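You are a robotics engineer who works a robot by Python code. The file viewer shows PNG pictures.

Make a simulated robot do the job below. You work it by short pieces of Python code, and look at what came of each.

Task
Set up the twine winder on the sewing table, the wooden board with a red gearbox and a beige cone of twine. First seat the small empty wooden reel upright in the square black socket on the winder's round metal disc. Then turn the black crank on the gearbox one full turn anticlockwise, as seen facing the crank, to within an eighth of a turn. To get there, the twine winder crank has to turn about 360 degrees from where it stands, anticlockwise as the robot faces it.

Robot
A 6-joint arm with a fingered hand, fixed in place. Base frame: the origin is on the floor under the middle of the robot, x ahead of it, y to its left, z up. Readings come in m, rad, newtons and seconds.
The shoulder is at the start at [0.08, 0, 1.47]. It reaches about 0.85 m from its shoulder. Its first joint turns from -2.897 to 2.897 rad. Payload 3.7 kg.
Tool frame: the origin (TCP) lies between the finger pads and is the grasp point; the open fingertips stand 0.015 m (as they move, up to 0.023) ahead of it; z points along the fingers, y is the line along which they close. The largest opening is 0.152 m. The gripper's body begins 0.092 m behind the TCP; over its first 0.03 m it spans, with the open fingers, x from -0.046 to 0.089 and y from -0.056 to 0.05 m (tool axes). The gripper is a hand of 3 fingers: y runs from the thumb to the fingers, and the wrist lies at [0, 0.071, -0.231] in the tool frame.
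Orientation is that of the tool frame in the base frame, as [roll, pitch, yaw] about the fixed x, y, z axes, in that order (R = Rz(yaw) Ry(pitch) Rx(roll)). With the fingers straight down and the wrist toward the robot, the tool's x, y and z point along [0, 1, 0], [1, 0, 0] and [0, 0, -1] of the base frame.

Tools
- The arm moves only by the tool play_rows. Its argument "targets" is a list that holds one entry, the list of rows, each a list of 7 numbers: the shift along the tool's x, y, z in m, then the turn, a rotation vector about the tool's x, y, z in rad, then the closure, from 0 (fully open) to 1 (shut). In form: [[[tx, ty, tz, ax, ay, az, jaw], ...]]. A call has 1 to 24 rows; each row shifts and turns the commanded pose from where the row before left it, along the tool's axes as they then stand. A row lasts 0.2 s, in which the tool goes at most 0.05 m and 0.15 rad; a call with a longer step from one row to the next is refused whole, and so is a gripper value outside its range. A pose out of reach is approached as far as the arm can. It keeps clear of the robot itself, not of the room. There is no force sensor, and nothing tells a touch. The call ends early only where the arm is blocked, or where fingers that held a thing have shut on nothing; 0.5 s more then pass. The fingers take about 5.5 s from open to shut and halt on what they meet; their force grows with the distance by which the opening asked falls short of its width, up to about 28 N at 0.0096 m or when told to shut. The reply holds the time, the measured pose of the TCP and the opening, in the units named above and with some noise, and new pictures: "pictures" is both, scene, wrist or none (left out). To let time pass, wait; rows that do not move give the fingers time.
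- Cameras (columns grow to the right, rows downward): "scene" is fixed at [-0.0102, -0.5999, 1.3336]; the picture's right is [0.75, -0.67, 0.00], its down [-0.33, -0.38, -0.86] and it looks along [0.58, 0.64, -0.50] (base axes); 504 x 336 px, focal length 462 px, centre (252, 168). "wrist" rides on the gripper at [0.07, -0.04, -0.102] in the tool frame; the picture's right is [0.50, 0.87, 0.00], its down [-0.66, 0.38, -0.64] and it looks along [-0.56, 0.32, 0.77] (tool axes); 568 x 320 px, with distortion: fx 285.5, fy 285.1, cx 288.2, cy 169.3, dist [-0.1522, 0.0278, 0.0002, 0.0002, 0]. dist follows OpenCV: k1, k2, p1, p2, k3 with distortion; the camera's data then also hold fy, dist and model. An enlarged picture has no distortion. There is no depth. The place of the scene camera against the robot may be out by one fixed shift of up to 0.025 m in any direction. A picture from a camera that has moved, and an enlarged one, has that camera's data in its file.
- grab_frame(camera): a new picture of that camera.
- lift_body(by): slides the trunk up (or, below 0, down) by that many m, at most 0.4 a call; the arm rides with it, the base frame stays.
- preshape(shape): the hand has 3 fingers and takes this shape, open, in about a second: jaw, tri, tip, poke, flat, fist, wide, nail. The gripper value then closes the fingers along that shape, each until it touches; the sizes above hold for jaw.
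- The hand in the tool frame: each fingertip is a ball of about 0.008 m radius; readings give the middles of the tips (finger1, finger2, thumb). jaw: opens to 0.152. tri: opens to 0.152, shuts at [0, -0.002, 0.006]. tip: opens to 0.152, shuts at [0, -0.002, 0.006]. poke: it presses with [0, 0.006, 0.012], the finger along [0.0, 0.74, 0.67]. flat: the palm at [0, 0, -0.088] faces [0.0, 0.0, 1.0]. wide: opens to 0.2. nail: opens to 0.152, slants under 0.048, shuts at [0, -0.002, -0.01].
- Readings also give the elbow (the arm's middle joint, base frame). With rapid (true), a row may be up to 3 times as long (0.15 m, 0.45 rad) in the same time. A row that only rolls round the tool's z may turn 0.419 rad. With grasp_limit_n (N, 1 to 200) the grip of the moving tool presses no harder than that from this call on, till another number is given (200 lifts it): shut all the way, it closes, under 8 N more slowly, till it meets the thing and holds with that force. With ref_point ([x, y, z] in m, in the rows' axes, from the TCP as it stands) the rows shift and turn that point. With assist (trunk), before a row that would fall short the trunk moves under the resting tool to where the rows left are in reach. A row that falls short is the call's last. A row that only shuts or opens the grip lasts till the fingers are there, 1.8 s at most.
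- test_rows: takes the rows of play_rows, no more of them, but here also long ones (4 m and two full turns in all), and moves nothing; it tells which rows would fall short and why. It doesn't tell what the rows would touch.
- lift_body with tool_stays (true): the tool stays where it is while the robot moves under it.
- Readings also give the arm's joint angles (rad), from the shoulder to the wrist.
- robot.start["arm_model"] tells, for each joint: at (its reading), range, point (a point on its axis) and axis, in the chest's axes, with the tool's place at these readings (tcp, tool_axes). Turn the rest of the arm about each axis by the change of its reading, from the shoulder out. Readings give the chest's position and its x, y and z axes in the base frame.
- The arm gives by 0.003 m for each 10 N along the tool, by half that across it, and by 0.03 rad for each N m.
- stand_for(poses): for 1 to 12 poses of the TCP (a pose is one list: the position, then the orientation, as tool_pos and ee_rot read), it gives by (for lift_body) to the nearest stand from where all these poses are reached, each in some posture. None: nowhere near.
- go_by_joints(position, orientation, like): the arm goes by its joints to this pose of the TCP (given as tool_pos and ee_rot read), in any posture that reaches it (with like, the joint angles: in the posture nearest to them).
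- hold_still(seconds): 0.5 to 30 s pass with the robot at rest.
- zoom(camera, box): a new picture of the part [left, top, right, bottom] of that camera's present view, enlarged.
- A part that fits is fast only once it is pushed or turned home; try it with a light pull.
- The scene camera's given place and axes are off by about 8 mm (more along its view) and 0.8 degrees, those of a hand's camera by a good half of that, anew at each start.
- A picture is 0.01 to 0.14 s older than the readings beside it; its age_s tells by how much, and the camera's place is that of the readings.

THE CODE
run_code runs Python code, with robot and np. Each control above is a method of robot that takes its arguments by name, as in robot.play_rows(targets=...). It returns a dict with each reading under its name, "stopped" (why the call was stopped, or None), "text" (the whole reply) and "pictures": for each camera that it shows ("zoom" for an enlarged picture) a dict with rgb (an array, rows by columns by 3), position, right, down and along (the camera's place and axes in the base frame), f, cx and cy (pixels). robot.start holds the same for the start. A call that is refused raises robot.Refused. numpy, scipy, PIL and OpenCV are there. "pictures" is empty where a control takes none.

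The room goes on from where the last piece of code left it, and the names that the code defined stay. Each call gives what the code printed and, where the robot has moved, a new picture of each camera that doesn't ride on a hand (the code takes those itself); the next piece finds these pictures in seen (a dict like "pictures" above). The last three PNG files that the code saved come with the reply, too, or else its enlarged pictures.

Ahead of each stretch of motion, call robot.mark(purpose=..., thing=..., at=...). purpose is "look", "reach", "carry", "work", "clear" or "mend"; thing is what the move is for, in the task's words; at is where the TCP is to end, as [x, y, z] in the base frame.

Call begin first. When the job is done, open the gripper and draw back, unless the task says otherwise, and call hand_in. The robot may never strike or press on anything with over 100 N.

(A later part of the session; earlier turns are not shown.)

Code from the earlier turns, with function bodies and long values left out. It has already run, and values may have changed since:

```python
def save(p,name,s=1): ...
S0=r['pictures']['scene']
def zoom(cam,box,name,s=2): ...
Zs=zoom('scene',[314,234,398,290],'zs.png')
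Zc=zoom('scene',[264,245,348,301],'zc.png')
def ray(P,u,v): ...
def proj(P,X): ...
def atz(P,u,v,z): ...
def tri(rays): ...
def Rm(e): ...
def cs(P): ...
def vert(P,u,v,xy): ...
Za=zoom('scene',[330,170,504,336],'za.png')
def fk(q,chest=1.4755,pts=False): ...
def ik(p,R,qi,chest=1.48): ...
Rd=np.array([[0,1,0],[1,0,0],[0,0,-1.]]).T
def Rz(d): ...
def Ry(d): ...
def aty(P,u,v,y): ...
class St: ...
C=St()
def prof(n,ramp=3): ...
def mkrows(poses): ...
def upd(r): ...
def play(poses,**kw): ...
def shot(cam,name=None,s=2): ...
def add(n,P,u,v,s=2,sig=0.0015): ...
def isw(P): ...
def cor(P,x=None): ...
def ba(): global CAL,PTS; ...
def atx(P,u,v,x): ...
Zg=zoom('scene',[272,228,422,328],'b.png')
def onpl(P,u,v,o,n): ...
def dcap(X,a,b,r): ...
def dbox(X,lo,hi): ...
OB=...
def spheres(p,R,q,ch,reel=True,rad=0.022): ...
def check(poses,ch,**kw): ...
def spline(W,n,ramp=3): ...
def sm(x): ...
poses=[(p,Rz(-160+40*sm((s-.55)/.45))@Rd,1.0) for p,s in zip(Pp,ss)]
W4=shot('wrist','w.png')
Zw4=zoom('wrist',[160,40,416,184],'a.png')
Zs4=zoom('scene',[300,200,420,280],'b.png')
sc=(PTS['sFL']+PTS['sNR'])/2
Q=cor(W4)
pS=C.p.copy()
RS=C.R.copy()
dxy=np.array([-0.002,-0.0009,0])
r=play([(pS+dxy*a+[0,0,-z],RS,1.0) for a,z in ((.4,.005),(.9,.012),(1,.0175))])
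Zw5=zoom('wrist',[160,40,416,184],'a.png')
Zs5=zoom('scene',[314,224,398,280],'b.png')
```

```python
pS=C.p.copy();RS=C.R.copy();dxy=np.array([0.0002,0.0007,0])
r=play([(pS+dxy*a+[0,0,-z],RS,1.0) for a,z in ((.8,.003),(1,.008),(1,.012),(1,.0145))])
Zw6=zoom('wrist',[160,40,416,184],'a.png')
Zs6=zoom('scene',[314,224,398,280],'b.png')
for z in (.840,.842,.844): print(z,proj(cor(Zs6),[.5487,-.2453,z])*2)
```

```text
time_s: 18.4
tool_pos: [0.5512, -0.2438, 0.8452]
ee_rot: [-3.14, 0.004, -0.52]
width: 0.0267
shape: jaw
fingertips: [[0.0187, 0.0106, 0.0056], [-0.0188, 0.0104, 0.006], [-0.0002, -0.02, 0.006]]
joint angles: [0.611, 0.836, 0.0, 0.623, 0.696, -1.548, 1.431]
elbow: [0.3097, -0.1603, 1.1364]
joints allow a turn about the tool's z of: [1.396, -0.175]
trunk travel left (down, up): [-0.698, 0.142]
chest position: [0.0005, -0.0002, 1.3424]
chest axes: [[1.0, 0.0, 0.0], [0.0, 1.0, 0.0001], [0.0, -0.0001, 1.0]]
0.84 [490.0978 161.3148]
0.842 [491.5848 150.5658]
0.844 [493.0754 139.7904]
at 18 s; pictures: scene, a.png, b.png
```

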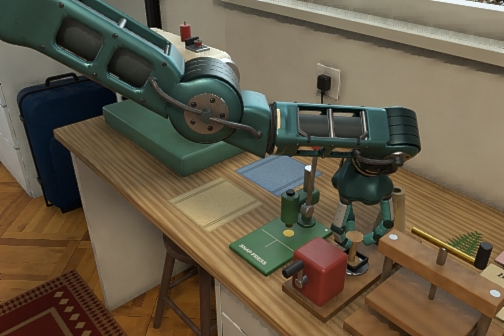

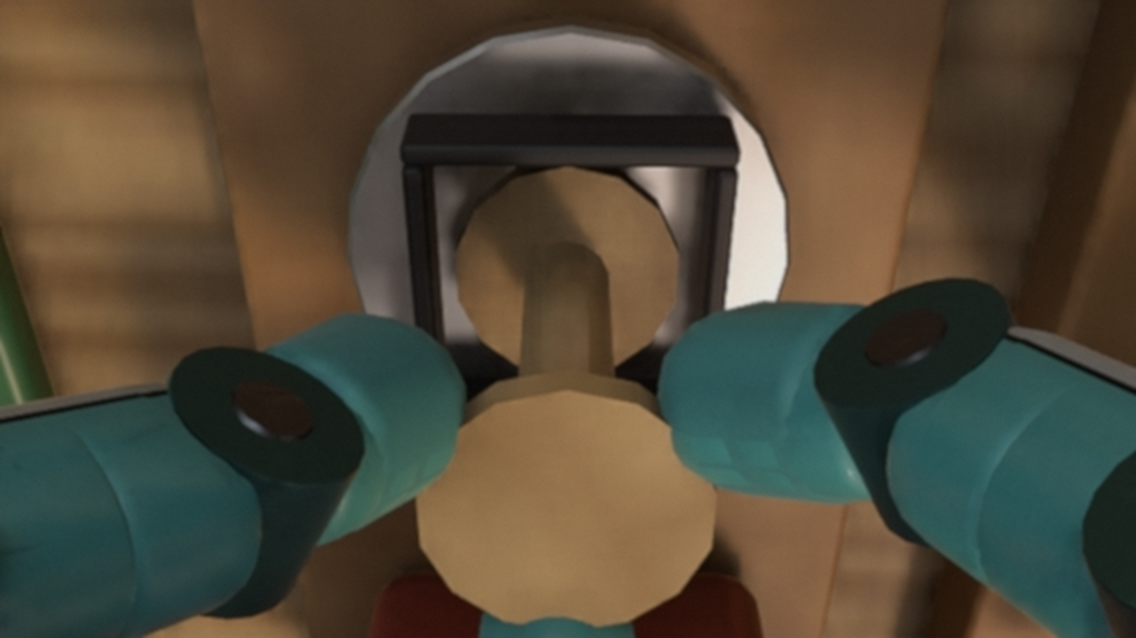

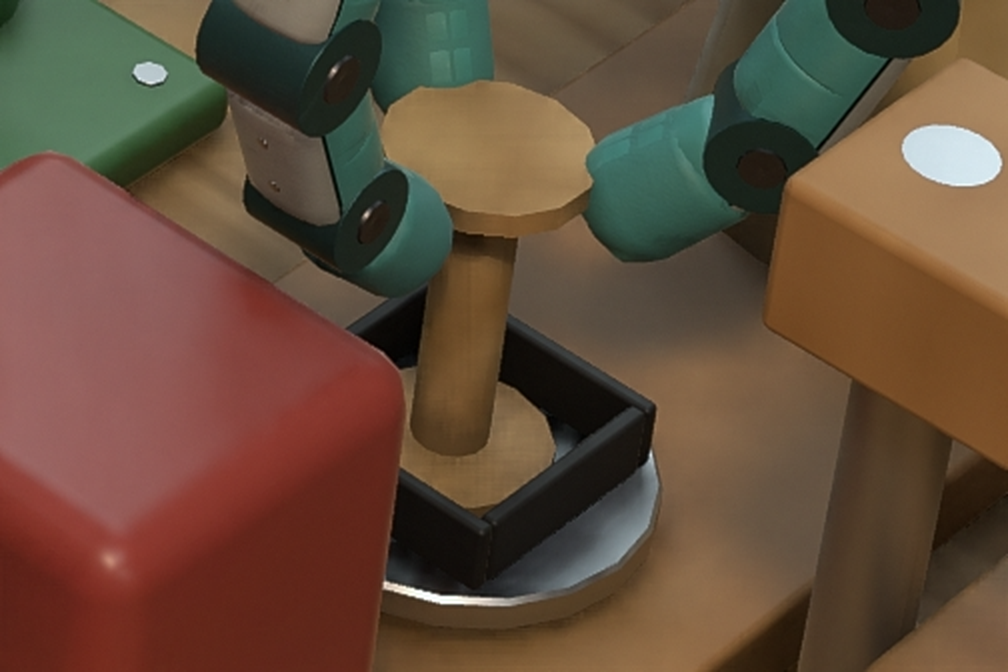

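```python
def T(*a): return tri([ray(cor(P),u/2,v/2) for P,u,v in a])
print('floor corner',T((Zw6,731,115),(Zs,648,346)),'rim',T((Zw6,741,152),(Zs,657,286)))
print('top',T((Zw6,566,512),(Zs6,489,148)),'foot top',T((Zw6,568,270),(Zs6,450,432)))
print('floor by verticals',vert(cor(Zs),480/2,469/2,PTS['sNR']),vert(cor(Zs),428/2,222/2,PTS['sFL']+[-.003,-.003,0]))
```

```text
floor corner (array([ 0.5709, -0.2649,  0.7813]), [0.001, 0.001]) rim (array([ 0.5705, -0.2649,  0.7935]), [0.001, 0.001])
top (array([ 0.5498, -0.2431,  0.8412]), [0.0009, 0.0009]) foot top (array([ 0.5504, -0.243 ,  0.7858]), [0.0007, 0.0007])
floor by verticals [ 0.5289 -0.2664  0.7831] [ 0.5675 -0.2266  0.7831]
at 18 s; pictures: none, as the robot has not moved
```

```python
pS=C.p.copy();RS=C.R.copy()
r=play([(pS+[0,0,-.002],RS,1.0)])
Zw7=zoom('wrist',[160,40,416,184],'a.png')
Zs7=zoom('scene',[314,224,398,280],'b.png')
```

```text
time_s: 19.1
tool_pos: [0.5512, -0.2439, 0.8447]
ee_rot: [-3.14, 0.003, -0.52]
width: 0.0268
shape: jaw
fingertips: [[0.0187, 0.0106, 0.0056], [-0.0188, 0.0104, 0.006], [-0.0002, -0.02, 0.006]]
joint angles: [0.611, 0.84, 0.0, 0.613, 0.696, -1.543, 1.426]
elbow: [0.307, -0.1577, 1.1354]
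joints allow a turn about the tool's z of: [1.396, -0.175]
trunk travel left (down, up): [-0.698, 0.142]
chest position: [-0.0, 0.0001, 1.3425]
chest axes: [[1.0, 0.0, 0.0004], [0.0, 1.0, -0.0002], [-0.0004, 0.0002, 1.0]]
at 19 s; pictures: scene, a.png, b.png
```

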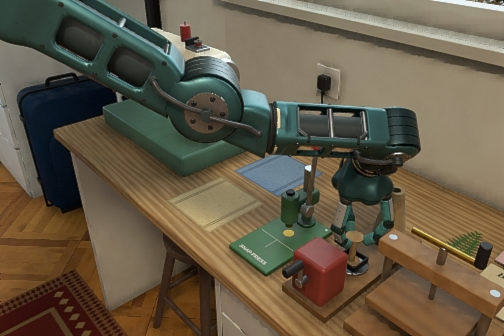

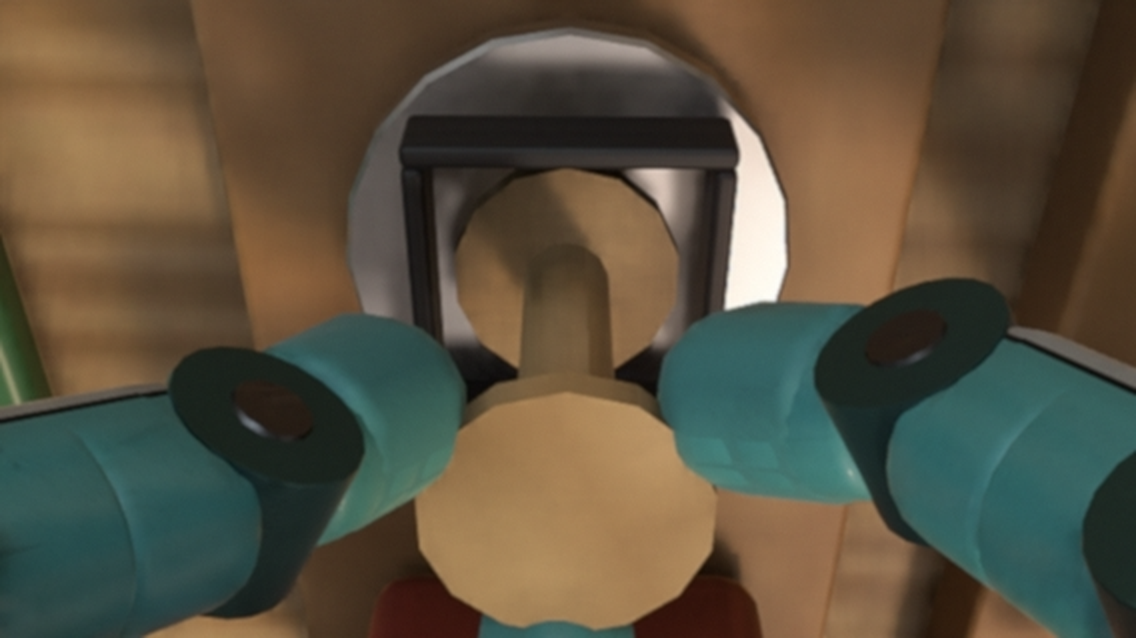

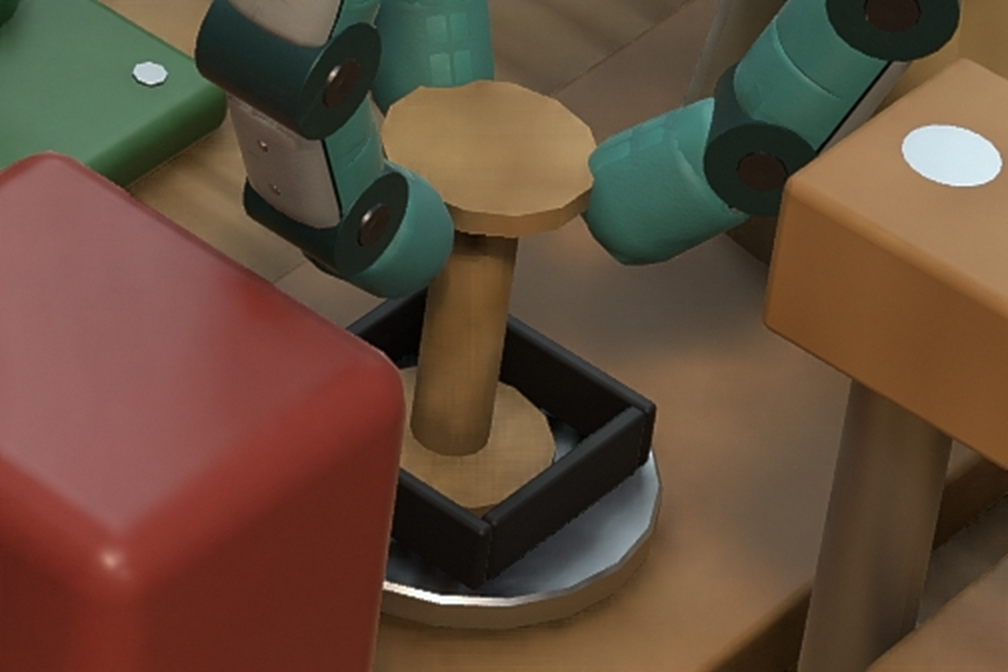

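```python
Q=cor(Zc);y=-0.2447
print('hub end',aty(Q,205,231,y),'handle end',aty(Q,126.5,176,y),'handle root',aty(Q,222,113,y))
for yaw in (-60,-180):
  for ch in (1.345,1.38,1.40):
    Rc=Ry(-62)@Rz(yaw)@Rd
    for a in (0,90,180,270):
        p=np.array([0.381,y+0.04*np.sin(np.radians(a)),0.825+0.04*np.cos(np.radians(a))])
        q,e=ik(p,Rc,np.array([1.2,0.3,0,1,.8,-1.4,0.5]),ch+.004);print(yaw,ch,a,q,round(e,4))
robot.mark(purpose='clear',thing='small empty wooden reel',at=[0.551,-0.244,0.895])
r=play([(C.p+[0,0,.0008],C.R,0.72),(C.p+[0,0,.0008],C.R,0.72)])
Zs8=zoom('scene',[314,224,398,280],'a.png')
if r['width']>0.039:
    r=robot.lift_body(by=0.05);upd(r);print(r['text'])
    Zs9=zoom('scene',[314,224,398,280],'b.png')
    Zw9=zoom('wrist',[160,10,416,154],'c.png')
```

```text
hub end [ 0.4056 -0.2447  0.8218] handle end [ 0.3739 -0.2447  0.8611] handle root [ 0.4093 -0.2447  0.8612]
-60 1.345 0 [ 1.2137  0.0806  0.      1.615   0.8558 -1.999  -0.2541] 0.0
-60 1.345 90 [ 1.1653 -0.0207  0.      1.5817  0.8269 -1.8732 -0.327 ] 0.0
-60 1.345 180 [ 1.2137  0.1226  0.      1.2531  0.7783 -1.7789 -0.4992] 0.0
-60 1.345 270 [ 1.2521  0.2104  0.      1.291   0.7901 -1.8948 -0.4352] 0.0
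-60 1.38 0 [ 1.2137  0.0887  0.      1.472   0.8155 -1.9084 -0.362 ] 0.0
-60 1.38 90 [ 1.1653  0.0019  0.      1.4207  0.8007 -1.778  -0.431 ] 0.0
-60 1.38 180 [ 1.2137  0.1741  0.      1.0389  0.7612 -1.6619 -0.6137] 0.0
-60 1.38 270 [ 1.2521  0.2447  0.      1.1036  0.7605 -1.7854 -0.5463] 0.0
-60 1.4 0 [ 1.2137  0.1001  0.      1.3805  0.797  -1.853  -0.4226] 0.0
-60 1.4 90 [ 1.1654  0.0223  0.      1.3172  0.79   -1.7199 -0.4913] 0.0
-60 1.4 180 [ 1.2137  0.2197  0.      0.8842  0.7573 -1.5828 -0.6889] 0.0
-60 1.4 270 [ 1.2521  0.2767  0.      0.9732  0.7483 -1.7136 -0.6148] 0.0
-180 1.345 0 [ 1.3138 -0.0883  0.      1.444   1.8353 -1.3709  1.3019] 0.0
-180 1.345 90 [ 1.2664 -0.1461  0.      1.3336  1.8842 -1.3754  1.1242] 0.0
-180 1.345 180 [ 1.3138  0.0583  0.      0.9237  1.8883 -1.4793  0.9402] 0.0
-180 1.345 270 [ 1.3487  0.0908  0.      1.0702  1.8529 -1.4557  1.1211] 0.0
-180 1.38 0 [ 1.3138 -0.0416  0.      1.2494  1.8611 -1.4115  1.1573] 0.0
-180 1.38 90 [ 1.2664 -0.0772  0.      1.1053  1.9101 -1.4266  0.9711] 0.0
-180 1.38 180 [ 1.3138  0.2378  0.      0.4479  1.9008 -1.5742  0.6592] 0.0
-180 1.38 270 [ 1.3487  0.1879  0.      0.7689  1.8698 -1.5143  0.9249] 0.0
-180 1.4 0 [ 1.3138 -0.0045  0.      1.1194  1.8742 -1.4387  1.0675] 0.0
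-180 1.4 90 [ 1.2664 -0.0225  0.      0.9439  1.9228 -1.4628  0.87  ] 0.0
-180 1.4 180 [ 1.3073  0.317   0.      0.2358  1.8998 -1.5906  0.5283] 0.0118
-180 1.4 270 [ 1.3486  0.3063  0.      0.457   1.8749 -1.572   0.7401] 0.0
time_s: 20.7
tool_pos: [0.5501, -0.2443, 0.8441]
ee_rot: [-3.14, 0.004, -0.52]
width: 0.042
shape: jaw
fingertips: [[0.0262, 0.0153, 0.006], [-0.0258, 0.0148, 0.0071], [0.0002, -0.029, 0.0061]]
joint angles: [0.613, 0.834, 0.0, 0.621, 0.696, -1.546, 1.428]
elbow: [0.3073, -0.1605, 1.134]
joints allow a turn about the tool's z of: [1.396, -0.175]
trunk travel left (down, up): [-0.698, 0.142]
chest position: [0.0005, -0.0002, 1.3424]
chest axes: [[1.0, 0.0, 0.0], [0.0, 1.0, 0.0001], [0.0, -0.0001, 1.0]]
time_s: 21.9
tool_pos: [0.5502, -0.245, 0.8922]
ee_rot: [-3.14, 0.004, -0.52]
width: 0.042
shape: jaw
fingertips: [[0.0262, 0.0153, 0.006], [-0.0258, 0.0148, 0.0071], [0.0002, -0.029, 0.0061]]
joint angles: [0.613, 0.834, 0.0, 0.618, 0.696, -1.545, 1.426]
elbow: [0.3067, -0.1559, 1.1834]
trunk travel left (down, up): [-0.748, 0.092]
chest position: [0.0003, 0.0013, 1.3921]
chest axes: [[1.0, 0.0, -0.0001], [0.0, 1.0, 0.0002], [0.0001, -0.0002, 1.0]]
at 22 s; pictures: scene, a.png, b.png, c.png
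```

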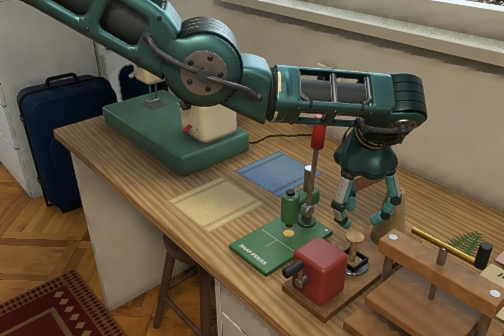

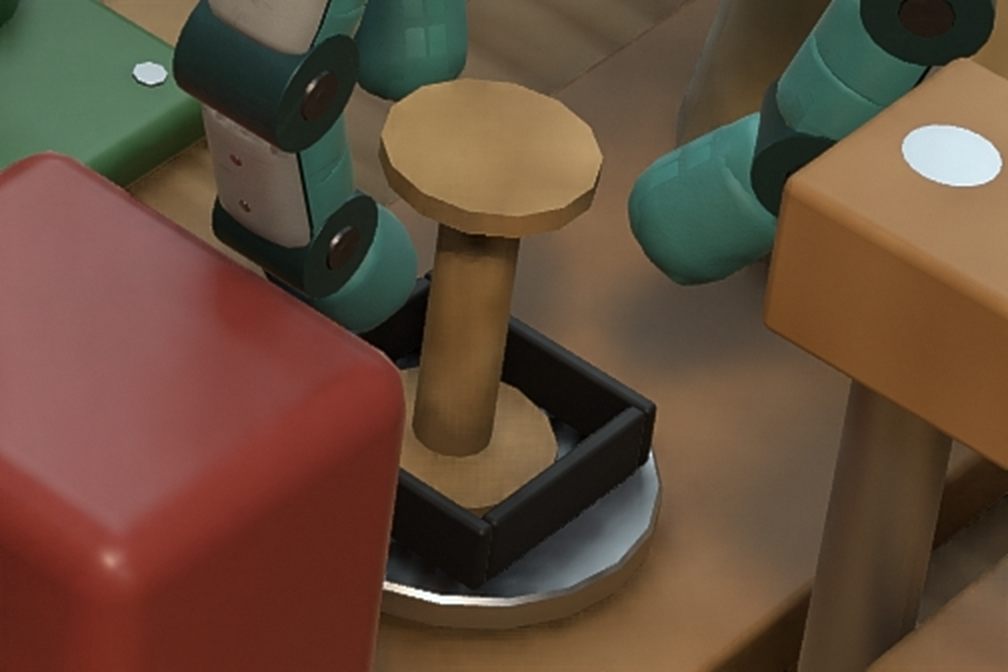

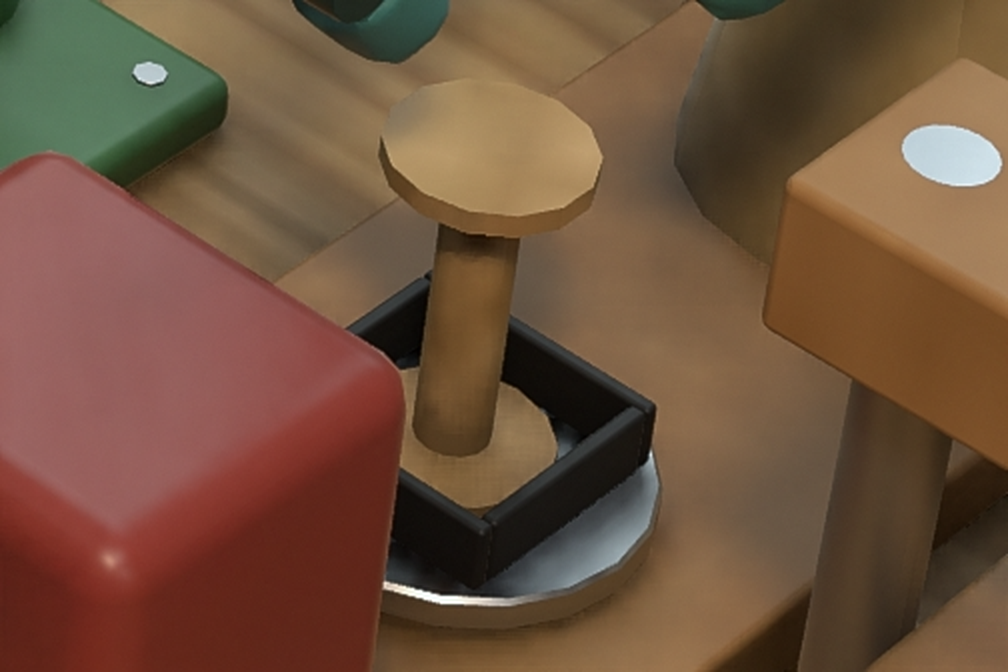

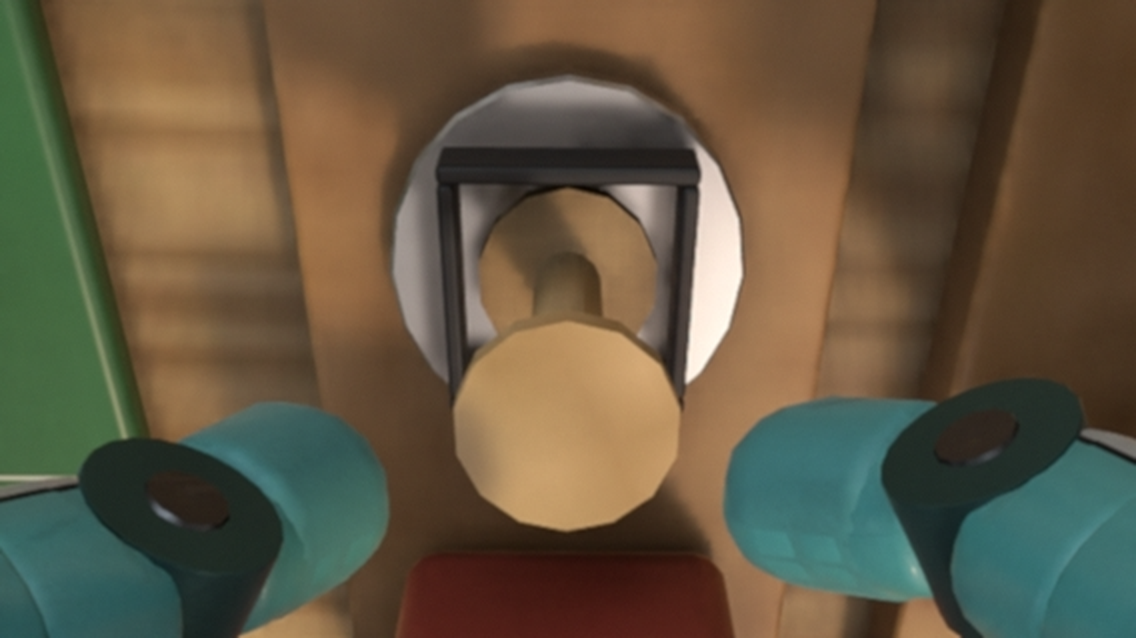

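```python
yc=-0.2447
OB['handle']=lambda X:dcap(X,(.378,yc,.861),(.41,yc,.861),.009)
OB['reel']=lambda X:dbox(X,(.533,-.261,.78),(.567,-.228,.843))
OB['table']=lambda X:dbox(X,(.365,-1,.72),(1,1,.76))
def Rcr(a,b): return Ry(-62*a)@Rz(-120+60*b)@Rd
RC=Rcr(1,1)
pPre=np.array([0.352,yc,0.880])
W=[C.p,(.50,yc,.915),(.44,yc,.925),(.385,yc,.915),pPre]
Pp,ss=spline(W,18,3)
poses=[(p,Rcr(s,s**1.6),0.72) for p,s in zip(Pp,ss)]
check(poses,1.3921,reel=False,rad=.03)
rows=mkrows(poses);print(np.linalg.norm(np.array(rows)[:,3:6],axis=1).max())
print(robot.test_rows(targets=[rows])['text'])
circ=[(np.array([0.381,yc+0.04*np.sin(a),0.825+0.04*np.cos(a)]),RC,.72) for a in np.linspace(0,2*np.pi,13)]
print(robot.test_rows(targets=[mkrows(poses[1::2]+circ)])['text'])
```

```text
[ 0.547 -0.245  0.894] [ 0.62  0.79  0.72  0.7  -1.57  1.44] 0.0 0.016 ('f1', 'bar')
[ 0.54  -0.245  0.897] [ 0.64  0.72  0.85  0.73 -1.62  1.45] 0.0 0.015 ('f1', 'bar')
[ 0.53  -0.245  0.902] [ 0.66  0.65  1.01  0.76 -1.68  1.44] 0.0 0.017 ('f1', 'bar')
[ 0.517 -0.245  0.908] [ 0.7   0.57  1.16  0.8  -1.73  1.41] 0.0 0.021 ('f1', 'bar')
[ 0.504 -0.245  0.914] [ 0.74  0.5   1.28  0.85 -1.78  1.35] 0.0 0.027 ('f1', 'bar')
[ 0.49  -0.245  0.918] [ 0.78  0.44  1.38  0.89 -1.82  1.28] 0.0 0.032 ('f1', 'bar')
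[ 0.476 -0.245  0.921] [ 0.83  0.39  1.45  0.93 -1.87  1.19] 0.0 0.035 ('f2', 'handle')
[ 0.461 -0.245  0.923] [ 0.88  0.34  1.52  0.96 -1.91  1.09] 0.0 0.031 ('f2', 'handle')
[ 0.446 -0.245  0.925] [ 0.93  0.29  1.57  0.99 -1.95  0.97] 0.0 0.03 ('f2', 'handle')
[ 0.431 -0.245  0.925] [ 0.98  0.25  1.61  1.   -1.99  0.84] 0.0 0.027 ('f2', 'handle')
[ 0.416 -0.245  0.924] [ 1.02  0.2   1.63  1.   -2.01  0.69] 0.0057 0.026 ('f2', 'handle')
[ 0.401 -0.245  0.922] [ 1.07  0.16  1.64  0.98 -2.01  0.51] 0.0127 0.025 ('f2', 'handle')
[ 0.388 -0.245  0.917] [ 1.11  0.12  1.64  0.95 -2.01  0.33] 0.0164 0.021 ('f2', 'handle')
[ 0.376 -0.245  0.908] [ 1.16  0.09  1.62  0.91 -2.01  0.12] 0.0157 0.018 ('f2', 'handle')
[ 0.366 -0.245  0.898] [ 1.22  0.08  1.58  0.87 -2.01 -0.09] 0.0104 0.016 ('f2', 'handle')
[ 0.359 -0.245  0.889] [ 1.26  0.07  1.55  0.83 -2.01 -0.25] 0.0036 0.017 ('f2', 'handle')
[ 0.354 -0.245  0.883] [ 1.29  0.06  1.53  0.81 -2.   -0.36] 0.0 0.019 ('f2', 'handle')
[ 0.352 -0.245  0.88 ] [ 1.3   0.06  1.52  0.8  -1.98 -0.41] 0.0 0.02 ('f2', 'handle')
0.1253269006207974
would fall short: row 11, 12, 13 (row 11: joint 5 at its end (1 is at the shoulder); short by 0.009 m and 0.052 rad; another posture of the arm reaches the last pose; with assist the robot looks for a place from which the rows are in reach)
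fingertips at the last pose, as now bent (base frame): [[0.372, -0.244, 0.905], [0.351, -0.27, 0.865], [0.351, -0.219, 0.866]]
would fall short: row 6, 7, 8 (row 6: joint 5 at its end (1 is at the shoulder); short by 0.023 m and 0.157 rad; another posture of the arm reaches the last pose; with assist the robot looks for a place from which the rows are in reach)
fingertips at the last pose, as now bent (base frame): [[0.401, -0.244, 0.89], [0.38, -0.27, 0.85], [0.38, -0.219, 0.851]]
at 22 s; pictures: scene
```

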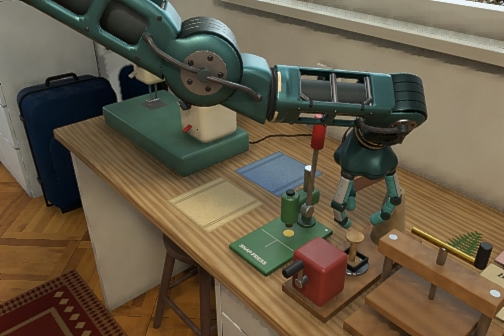

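```python
pPre=np.array([0.360,yc,0.876])
W=[C.p,(.50,yc,.912),(.44,yc,.919),(.388,yc,.907),pPre]
Pp,ss=spline(W,20,4)
poses=[(p,Rcr(1-(1-s)**1.5,s**2.7),0.72) for p,s in zip(Pp,np.minimum(ss,1))]
check(poses,1.3921,reel=False,rad=.03)
rows=mkrows(poses);print(np.linalg.norm(np.array(rows)[:,3:6],axis=1).max())
print(robot.test_rows(targets=[rows])['text'])
print(robot.test_rows(targets=[mkrows(poses[1::2]+circ)])['text'])
```

```text
[ 0.548 -0.245  0.893] [ 0.62  0.79  0.71  0.71 -1.57  1.44] 0.0 0.016 ('f1', 'bar')
[ 0.543 -0.245  0.895] [ 0.64  0.73  0.84  0.73 -1.6   1.45] 0.0 0.015 ('f1', 'bar')
[ 0.536 -0.245  0.899] [ 0.66  0.65  0.99  0.77 -1.64  1.45] 0.0 0.015 ('f1', 'bar')
[ 0.526 -0.245  0.903] [ 0.7   0.57  1.13  0.82 -1.66  1.43] 0.0 0.017 ('f1', 'bar')
[ 0.514 -0.245  0.908] [ 0.74  0.48  1.27  0.88 -1.68  1.38] 0.0 0.021 ('f1', 'bar')
[ 0.502 -0.245  0.912] [ 0.79  0.41  1.37  0.94 -1.7   1.32] 0.0 0.025 ('f1', 'bar')
[ 0.489 -0.245  0.915] [ 0.84  0.35  1.44  1.   -1.71  1.25] 0.0 0.029 ('f2', 'gear')
[ 0.476 -0.245  0.917] [ 0.89  0.3   1.49  1.06 -1.73  1.16] 0.0 0.025 ('f2', 'handle')
[ 0.463 -0.245  0.918] [ 0.94  0.25  1.52  1.1  -1.76  1.05] 0.0 0.019 ('f2', 'handle')
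[ 0.45  -0.245  0.919] [ 0.99  0.22  1.54  1.14 -1.79  0.94] 0.0 0.015 ('f2', 'handle')
[ 0.436 -0.245  0.919] [ 1.05  0.18  1.55  1.17 -1.83  0.81] 0.0 0.013 ('f2', 'handle')
[ 0.423 -0.245  0.918] [ 1.1   0.16  1.55  1.17 -1.88  0.68] 0.0 0.012 ('f2', 'handle')
[ 0.41  -0.245  0.916] [ 1.14  0.14  1.54  1.16 -1.93  0.53] 0.0 0.011 ('f2', 'handle')
[ 0.397 -0.245  0.912] [ 1.18  0.12  1.53  1.13 -1.97  0.36] 0.0 0.011 ('f2', 'handle')
[ 0.386 -0.245  0.906] [ 1.22  0.11  1.52  1.07 -2.    0.18] 0.0 0.009 ('f2', 'handle')
[ 0.376 -0.245  0.897] [ 1.25  0.1   1.5   1.   -2.01 -0.01] 0.0 0.008 ('f2', 'handle')
[ 0.37  -0.245  0.889] [ 1.26  0.09  1.49  0.92 -2.   -0.17] 0.0 0.009 ('f2', 'handle')
[ 0.365 -0.245  0.883] [ 1.27  0.08  1.49  0.86 -1.98 -0.29] 0.0 0.011 ('f2', 'handle')
[ 0.362 -0.245  0.878] [ 1.27  0.07  1.49  0.82 -1.96 -0.37] 0.0 0.014 ('f2', 'handle')
[ 0.36  -0.245  0.876] [ 1.28  0.07  1.49  0.8  -1.95 -0.41] 0.0 0.015 ('f2', 'handle')
0.13833077515096648
every row is in reach
fingertips at the last pose, as now bent (base frame): [[0.38, -0.244, 0.901], [0.359, -0.27, 0.861], [0.359, -0.219, 0.862]]
every row is in reach
fingertips at the last pose, as now bent (base frame): [[0.401, -0.244, 0.89], [0.38, -0.27, 0.85], [0.38, -0.219, 0.851]]
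at 22 s; pictures: scene
```

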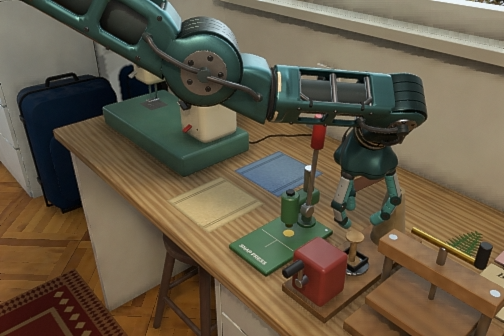

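```python
robot.mark(purpose='reach',thing='black crank on the gearbox',at=[0.381,yc,0.865])
r=play(poses);R10=r
W10=shot('wrist','w.png')
Zw10=zoom('wrist',[160,30,416,174],'a.png')
Zc10=zoom('scene',[240,225,360,305],'b.png')
```

```text
time_s: 26.3
tool_pos: [0.3608, -0.2437, 0.8761]
ee_rot: [2.384, -0.867, 0.89]
width: 0.042
shape: jaw
fingertips: [[0.0262, 0.0153, 0.006], [-0.0258, 0.0148, 0.0071], [0.0002, -0.029, 0.0061]]
joint angles: [1.272, 0.065, 0.0, 1.497, 0.798, -1.948, -0.408]
elbow: [0.0971, -0.0556, 1.0476]
joints allow a turn about the tool's z of: [3.316, -2.443]
trunk travel left (down, up): [-0.748, 0.092]
chest position: [0.0, 0.0014, 1.3921]
chest axes: [[1.0, 0.0, 0.0001], [0.0, 1.0, 0.0001], [-0.0001, -0.0001, 1.0]]
at 26 s; pictures: scene, w.png, a.png, b.png
```

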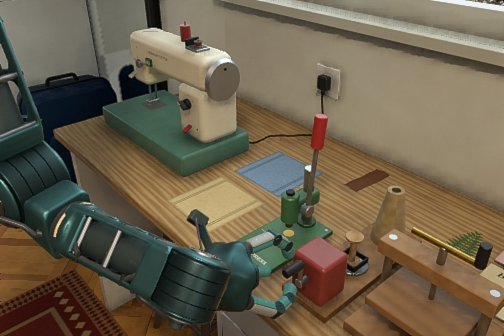

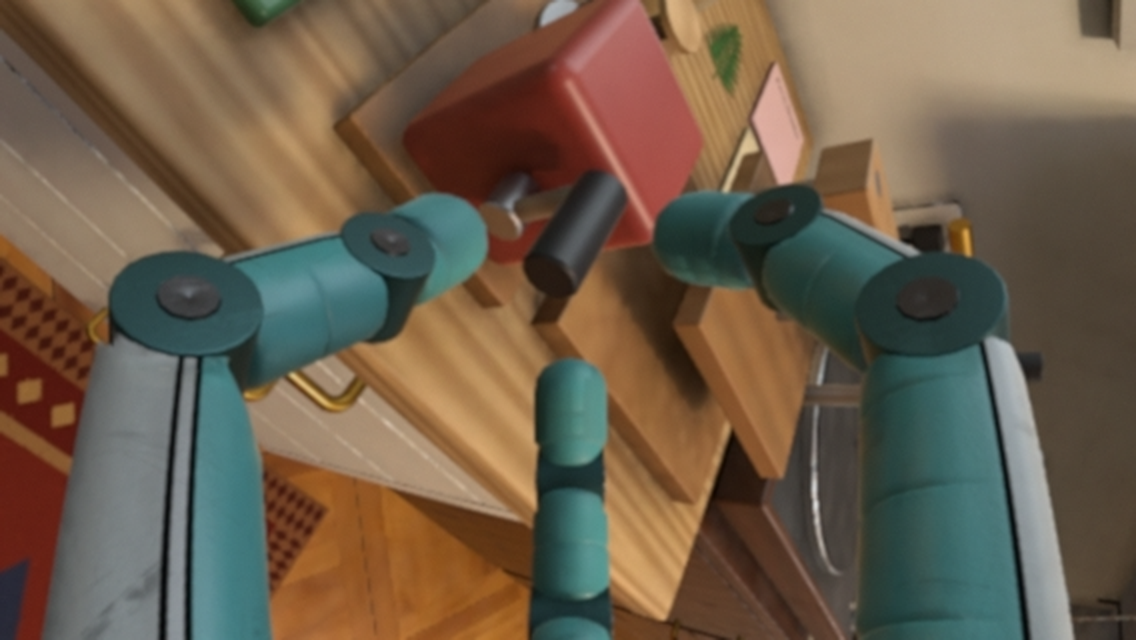

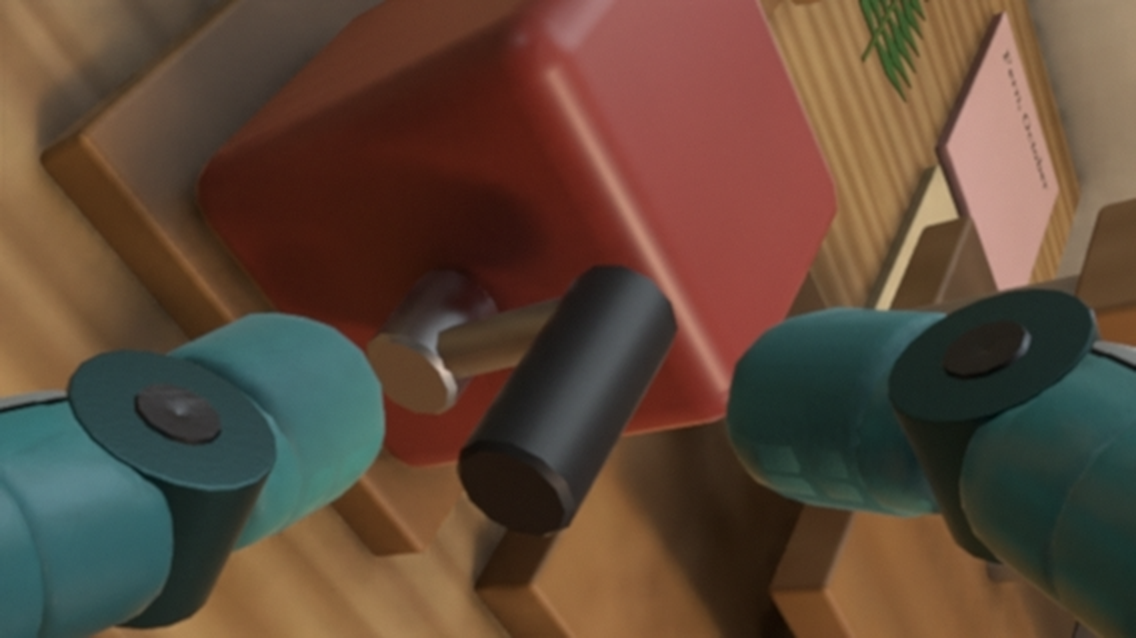

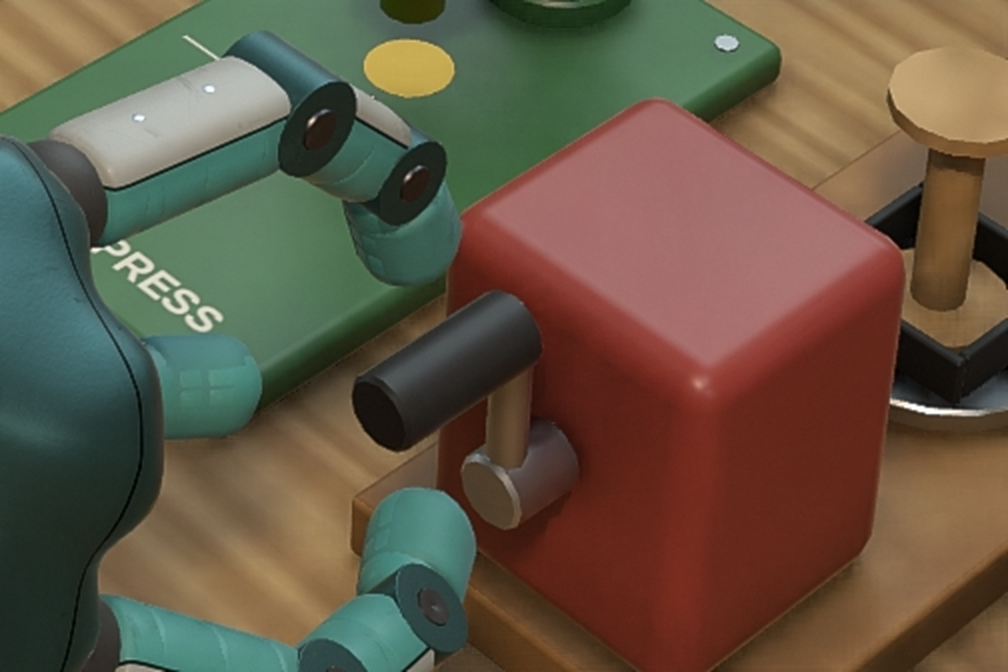

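```python
add('hub',Zw10,408,373);add('hub',Zc,408,466)
add('hend',Zw10,512,493);add('hend',Zc,253,355)
add('boardL',Zw10,80,136,sig=.003);add('boardLb',Zw10,40,159);add('boardLb',Zc,214,545)
add('boardR',Zw10,421,551,sig=.003);add('boardR',Zg,356,598,sig=.002)
add('flb',Zw10,475,587);add('flb',Za,357,640,sig=.002)
t10=[C.p+C.R@np.array(t) for t in R10['fingertips']]
print(t10,[proj(cor(Zc10),t)*2 for t in t10],[proj(cor(Zw10),t)*2 for t in t10])
ba()
Q=cor(Zc);print('dia',112/2/Q['f']*((PTS['hend']-Q['position'])@Q['along']))
print('root',T((Zw10,628,305),(Zc,447,225)),'hub root',T((Zw10,458,305),(Zc,502,408)))
Q=cor(W10);print([atz(Q,u/2,v/2,.76) for u,v in [(0,30),(225,255),(30,0),(255,245),(500,490)]])
print([atz(cor(S0),u/2.5,v/2.5,.76) for u,v in [(135,338),(715,838),(690,838)]])
```

```text
[array([ 0.3804, -0.2438,  0.9001]), array([ 0.36  , -0.2695,  0.8597]), array([ 0.3595, -0.2185,  0.8605])] [array([408.1874, 230.6306]), array([422.9556, 530.9288]), array([222.5312, 379.407 ])] [array([799.8154, 438.3662]), array([542.6079, 740.7824]), array([288.9767, 441.6671])]
[ 0.0094 -0.0228 -0.0155 -0.006  -0.0114  0.      0.0006  0.0002  0.0078
 -0.0067  0.0041  0.0007] rms 0.5517327674352102
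m0 [ 0.5025 -0.0542  0.7727] [0.0004, 0.0002, 0.0005]
m1 [ 0.5025 -0.144   0.7731] [0.0001, 0.0001]
m2 [ 0.4694 -0.0993  0.7731] [0.0001, 0.0001]
m3 [ 0.5023 -0.0991  0.7729] [0.0001, 0.0001]
m4 [ 0.5342 -0.0992  0.773 ] [0.0004, 0.0003, 0.0004]
bolt [ 0.5359 -0.0988  0.874 ] [0.0002, 0.0002]
coltop [ 0.5875 -0.099   0.905 ] [0.0, 0.0]
reeltop [ 0.6073 -0.0048  0.8198] [0.0002, 0.0002, 0.0]
reelbot [ 0.6074 -0.0049  0.7634] [0.0004, 0.0004, 0.0]
blueA [0.6206 0.0219 0.7611] [0.0005, 0.0005, 0.0009]
blueC [0.7814 0.1822 0.7584] [0.0003, 0.0003]
yelA [0.5808 0.0221 0.7601] [0.0006, 0.0006]
yelB [0.4222 0.0219 0.7604] [0.0, 0.0005, 0.0005]
boardL [ 0.4225 -0.1944  0.775 ] [0.0, 0.0001, 0.0001]
sFL [ 0.5708 -0.2232  0.7961] [0.0001, 0.0001]
sFR [ 0.5709 -0.2655  0.796 ] [0.0001, 0.0001]
sNR [ 0.5294 -0.2656  0.7964] [0.0001, 0.0001]
hb [ 0.5522 -0.2434  0.8191] [0.0, 0.0]
ht [ 0.5516 -0.2443  0.8749] [0.0001, 0.0001]
screw [ 0.5977 -0.1447  0.7739] [0.0002, 0.0002]
hub [ 0.4092 -0.2433  0.8218] [0.0003, 0.0003]
hend [ 0.3774 -0.2438  0.862 ] [0.0001, 0.0001]
boardLb [ 0.4228 -0.1945  0.7608] [0.0002, 0.0002]
boardR [ 0.4226 -0.2926  0.7759] [0.0003, 0.0003]
flb [ 0.4376 -0.3195  0.7621] [0.0001, 0.0001]
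[[-1.2, 1.6], [-2.2, 1.5], [-0.4, 0.3], [0.9, -0.4], [-0.5, -0.1], [-0.1, 1.7], [0.1, 0.8], [1.6, -1.7], [3.4, 0.4], [-0.6, -0.4], [-1.9, -1.7], [-2.3, 0.1]]
dia 0.014273720966228283
root (array([ 0.4135, -0.2435,  0.8623]), [0.0004, 0.0004]) hub root (array([ 0.4272, -0.2436,  0.821 ]), [0.0003, 0.0003])
[array([ 0.3598, -0.1151,  0.76  ]), array([ 0.3597, -0.2009,  0.76  ]), array([ 0.3719, -0.1121,  0.76  ]), array([ 0.3694, -0.2055,  0.76  ]), array([ 0.3647, -0.3552,  0.76  ])]
[array([0.3558, 0.6903, 0.76  ]), array([ 0.3604, -0.2674,  0.76  ]), array([ 0.3485, -0.2569,  0.76  ])]
at 26 s; pictures: none, as the robot has not moved
```

```python
yc=-0.2437;zc=0.8218;rad=0.040
pH=np.array([0.3847,yc,0.8658])
robot.mark(purpose='reach',thing='black crank on the gearbox',at=pH.tolist())
pS=C.p.copy()
poses=[(pS+(pH-pS)*s,RC,0.72+0.08*s) for s in prof(4,2)]+[(pH,RC,1.0)]
r=play(poses,grasp_limit_n=8)
Zw11=zoom('wrist',[160,70,416,214],'a.png')
Zc11=zoom('scene',[240,225,360,305],'b.png')
```

```text
time_s: 28.9
tool_pos: [0.3854, -0.245, 0.8682]
ee_rot: [2.382, -0.875, 0.89]
width: 0.0132
shape: jaw
fingertips: [[0.0108, 0.0059, 0.0062], [-0.0136, 0.0082, 0.0065], [0.0002, -0.0149, 0.0055]]
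joint angles: [1.206, 0.096, 0.0, 1.419, 0.812, -1.869, -0.393]
elbow: [0.1012, -0.0623, 1.0522]
joints allow a turn about the tool's z of: [3.316, -2.443]
trunk travel left (down, up): [-0.748, 0.092]
chest position: [0.0003, 0.0012, 1.3921]
chest axes: [[1.0, 0.0, -0.0002], [0.0, 1.0, 0.0003], [0.0002, -0.0003, 1.0]]
at 29 s; pictures: scene, a.png, b.png
```

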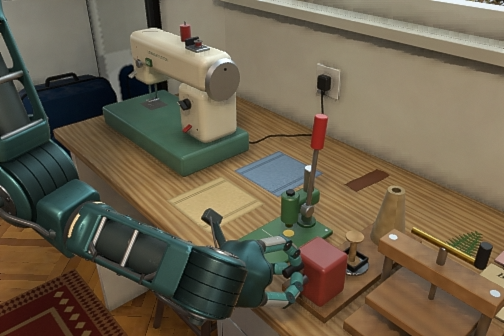

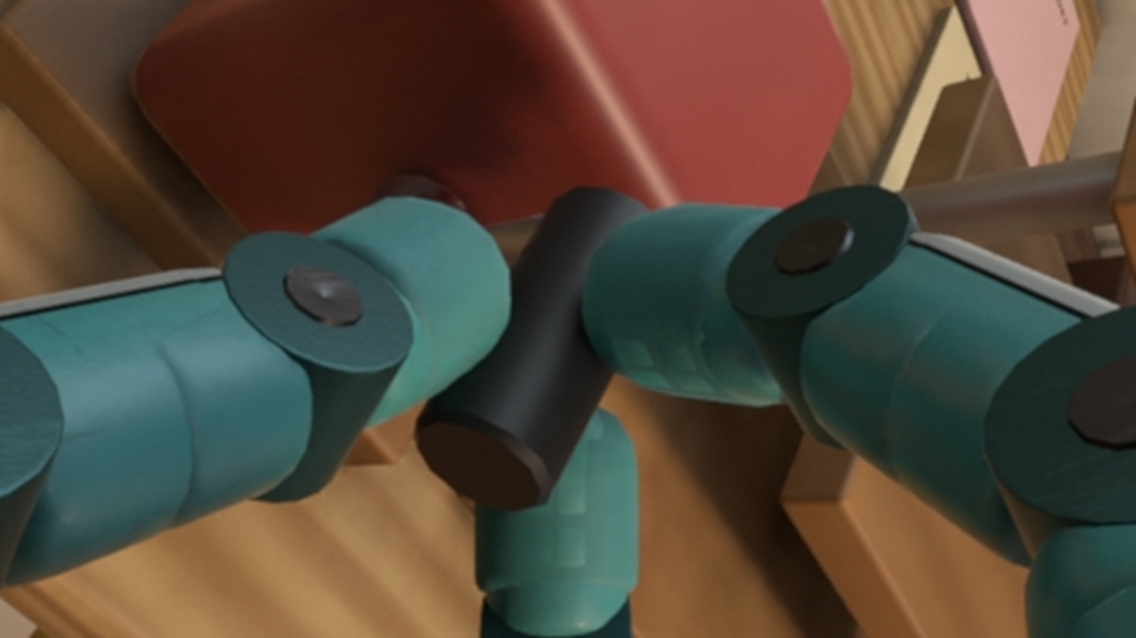

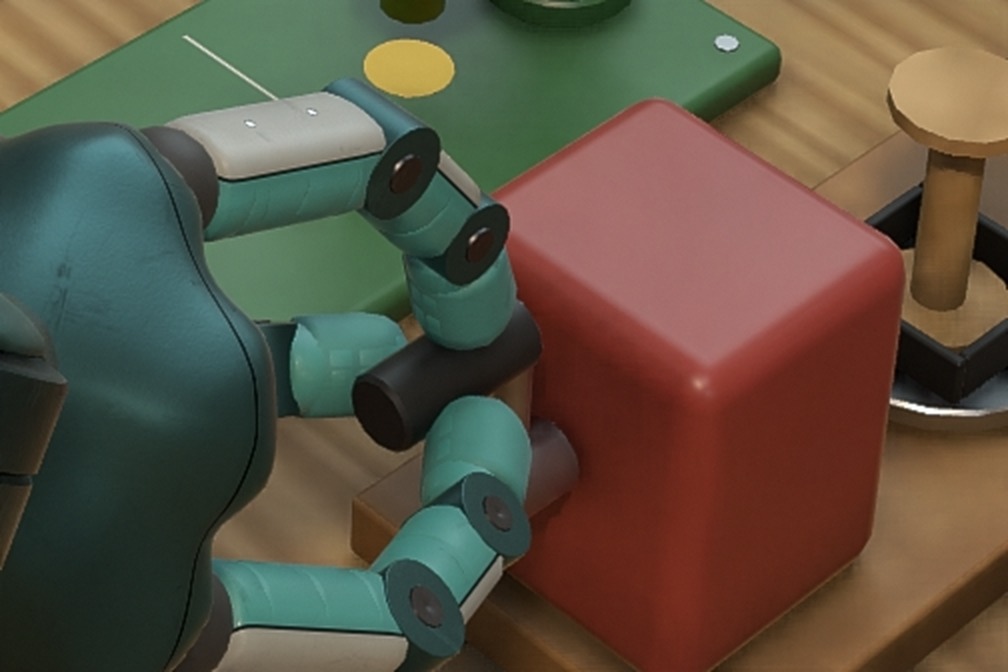

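```python
def cp(deg): 
    a=np.radians(deg);return pH+rad*np.array([0,np.sin(a),np.cos(a)-1])
def turn(a0,a1,n,ramp=2):
    C.p=cp(a0);C.R=RC
    r=play([(cp(a0+(a1-a0)*s),RC,1.0) for s in prof(n,ramp)]);print('cmd',cp(a1));return r
robot.mark(purpose='work',thing='black crank on the gearbox',at=pH.tolist())
r=turn(0,90,9)
Zw12=zoom('wrist',[160,70,416,214],'a.png')
Zc12=zoom('scene',[240,220,390,320],'b.png')
print(proj(cor(Zc12),[.3774,yc+.04,zc])*2)
```

```text
time_s: 31.2
tool_pos: [0.3845, -0.2046, 0.8275]
ee_rot: [2.383, -0.874, 0.888]
width: 0.0129
shape: jaw
fingertips: [[0.0075, 0.0057, 0.0036], [-0.0135, 0.0068, 0.0053], [0.0005, -0.0152, 0.0069]]
joint angles: [1.157, 0.016, 0.0, 1.361, 0.801, -1.738, -0.459]
elbow: [0.0952, -0.0363, 1.0438]
joints allow a turn about the tool's z of: [3.491, -2.269]
trunk travel left (down, up): [-0.748, 0.092]
chest position: [-0.0004, -0.0012, 1.3922]
chest axes: [[1.0, -0.0002, 0.0002], [0.0002, 1.0, 0.0006], [-0.0002, -0.0006, 1.0]]
cmd [ 0.3847 -0.2037  0.8258]
[181.4791 401.9857]
at 31 s; pictures: scene, a.png, b.png
```

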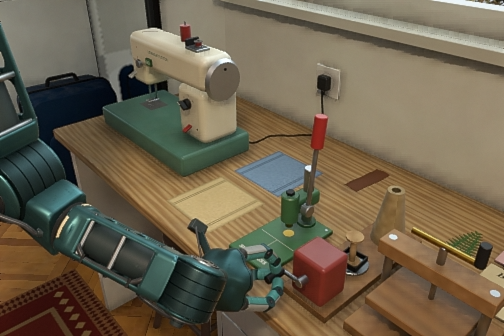

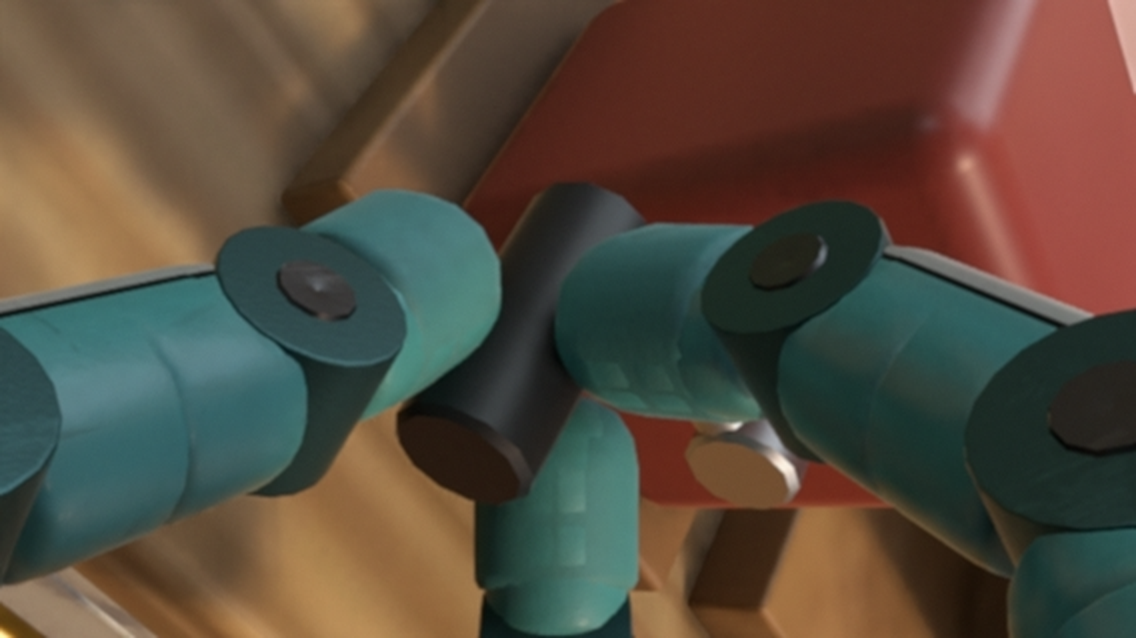

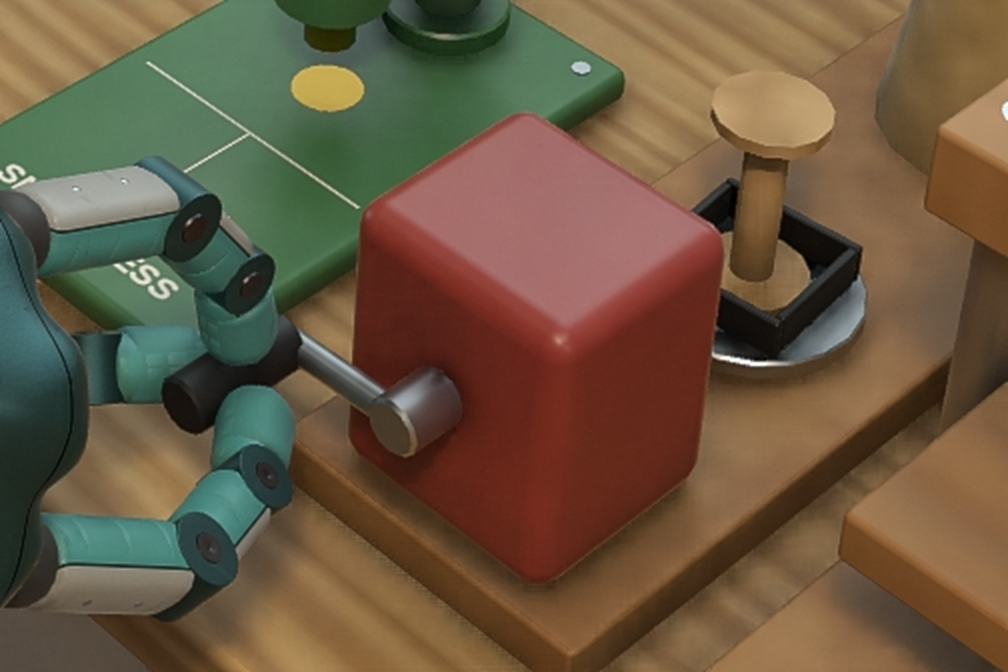

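```python
def turn(a0,a1,n,j,ramp=2,**kw):
    C.p=cp(a0);C.R=RC
    r=play([(cp(a0+(a1-a0)*s),RC,j) for s in prof(n,ramp)],**kw);print('cmd',cp(a1));return r
def looks(deg):
    a=np.radians(deg)
    Zw_=zoom('wrist',[160,70,416,214],'a.png')
    Zc_=zoom('scene',[240,225,390,325],'b.png')
    print(proj(cor(Zc_),[.3774,yc+.04*np.sin(a),zc+.04*np.cos(a)])*2);return Zw_,Zc_
r=turn(90,195,10,0.912,grasp_limit_n=14)
Zw13,Zc13=looks(195)
```

```text
time_s: 33.7
tool_pos: [0.3843, -0.2549, 0.7896]
ee_rot: [2.389, -0.874, 0.887]
width: 0.0141
shape: jaw
fingertips: [[0.0085, 0.0046, 0.005], [-0.012, 0.0077, 0.0046], [-0.0001, -0.019, 0.0069]]
joint angles: [1.215, 0.232, 0.0, 0.913, 0.761, -1.616, -0.66]
elbow: [0.1212, -0.1053, 1.0662]
joints allow a turn about the tool's z of: [0.698, -2.094]
trunk travel left (down, up): [-0.748, 0.092]
chest position: [-0.0003, -0.0004, 1.3924]
chest axes: [[1.0, 0.0001, 0.0], [-0.0001, 1.0, -0.0004], [0.0, 0.0004, 1.0]]
cmd [ 0.3847 -0.2541  0.7872]
[323.3434 601.4075]
at 34 s; pictures: scene, a.png, b.png
```

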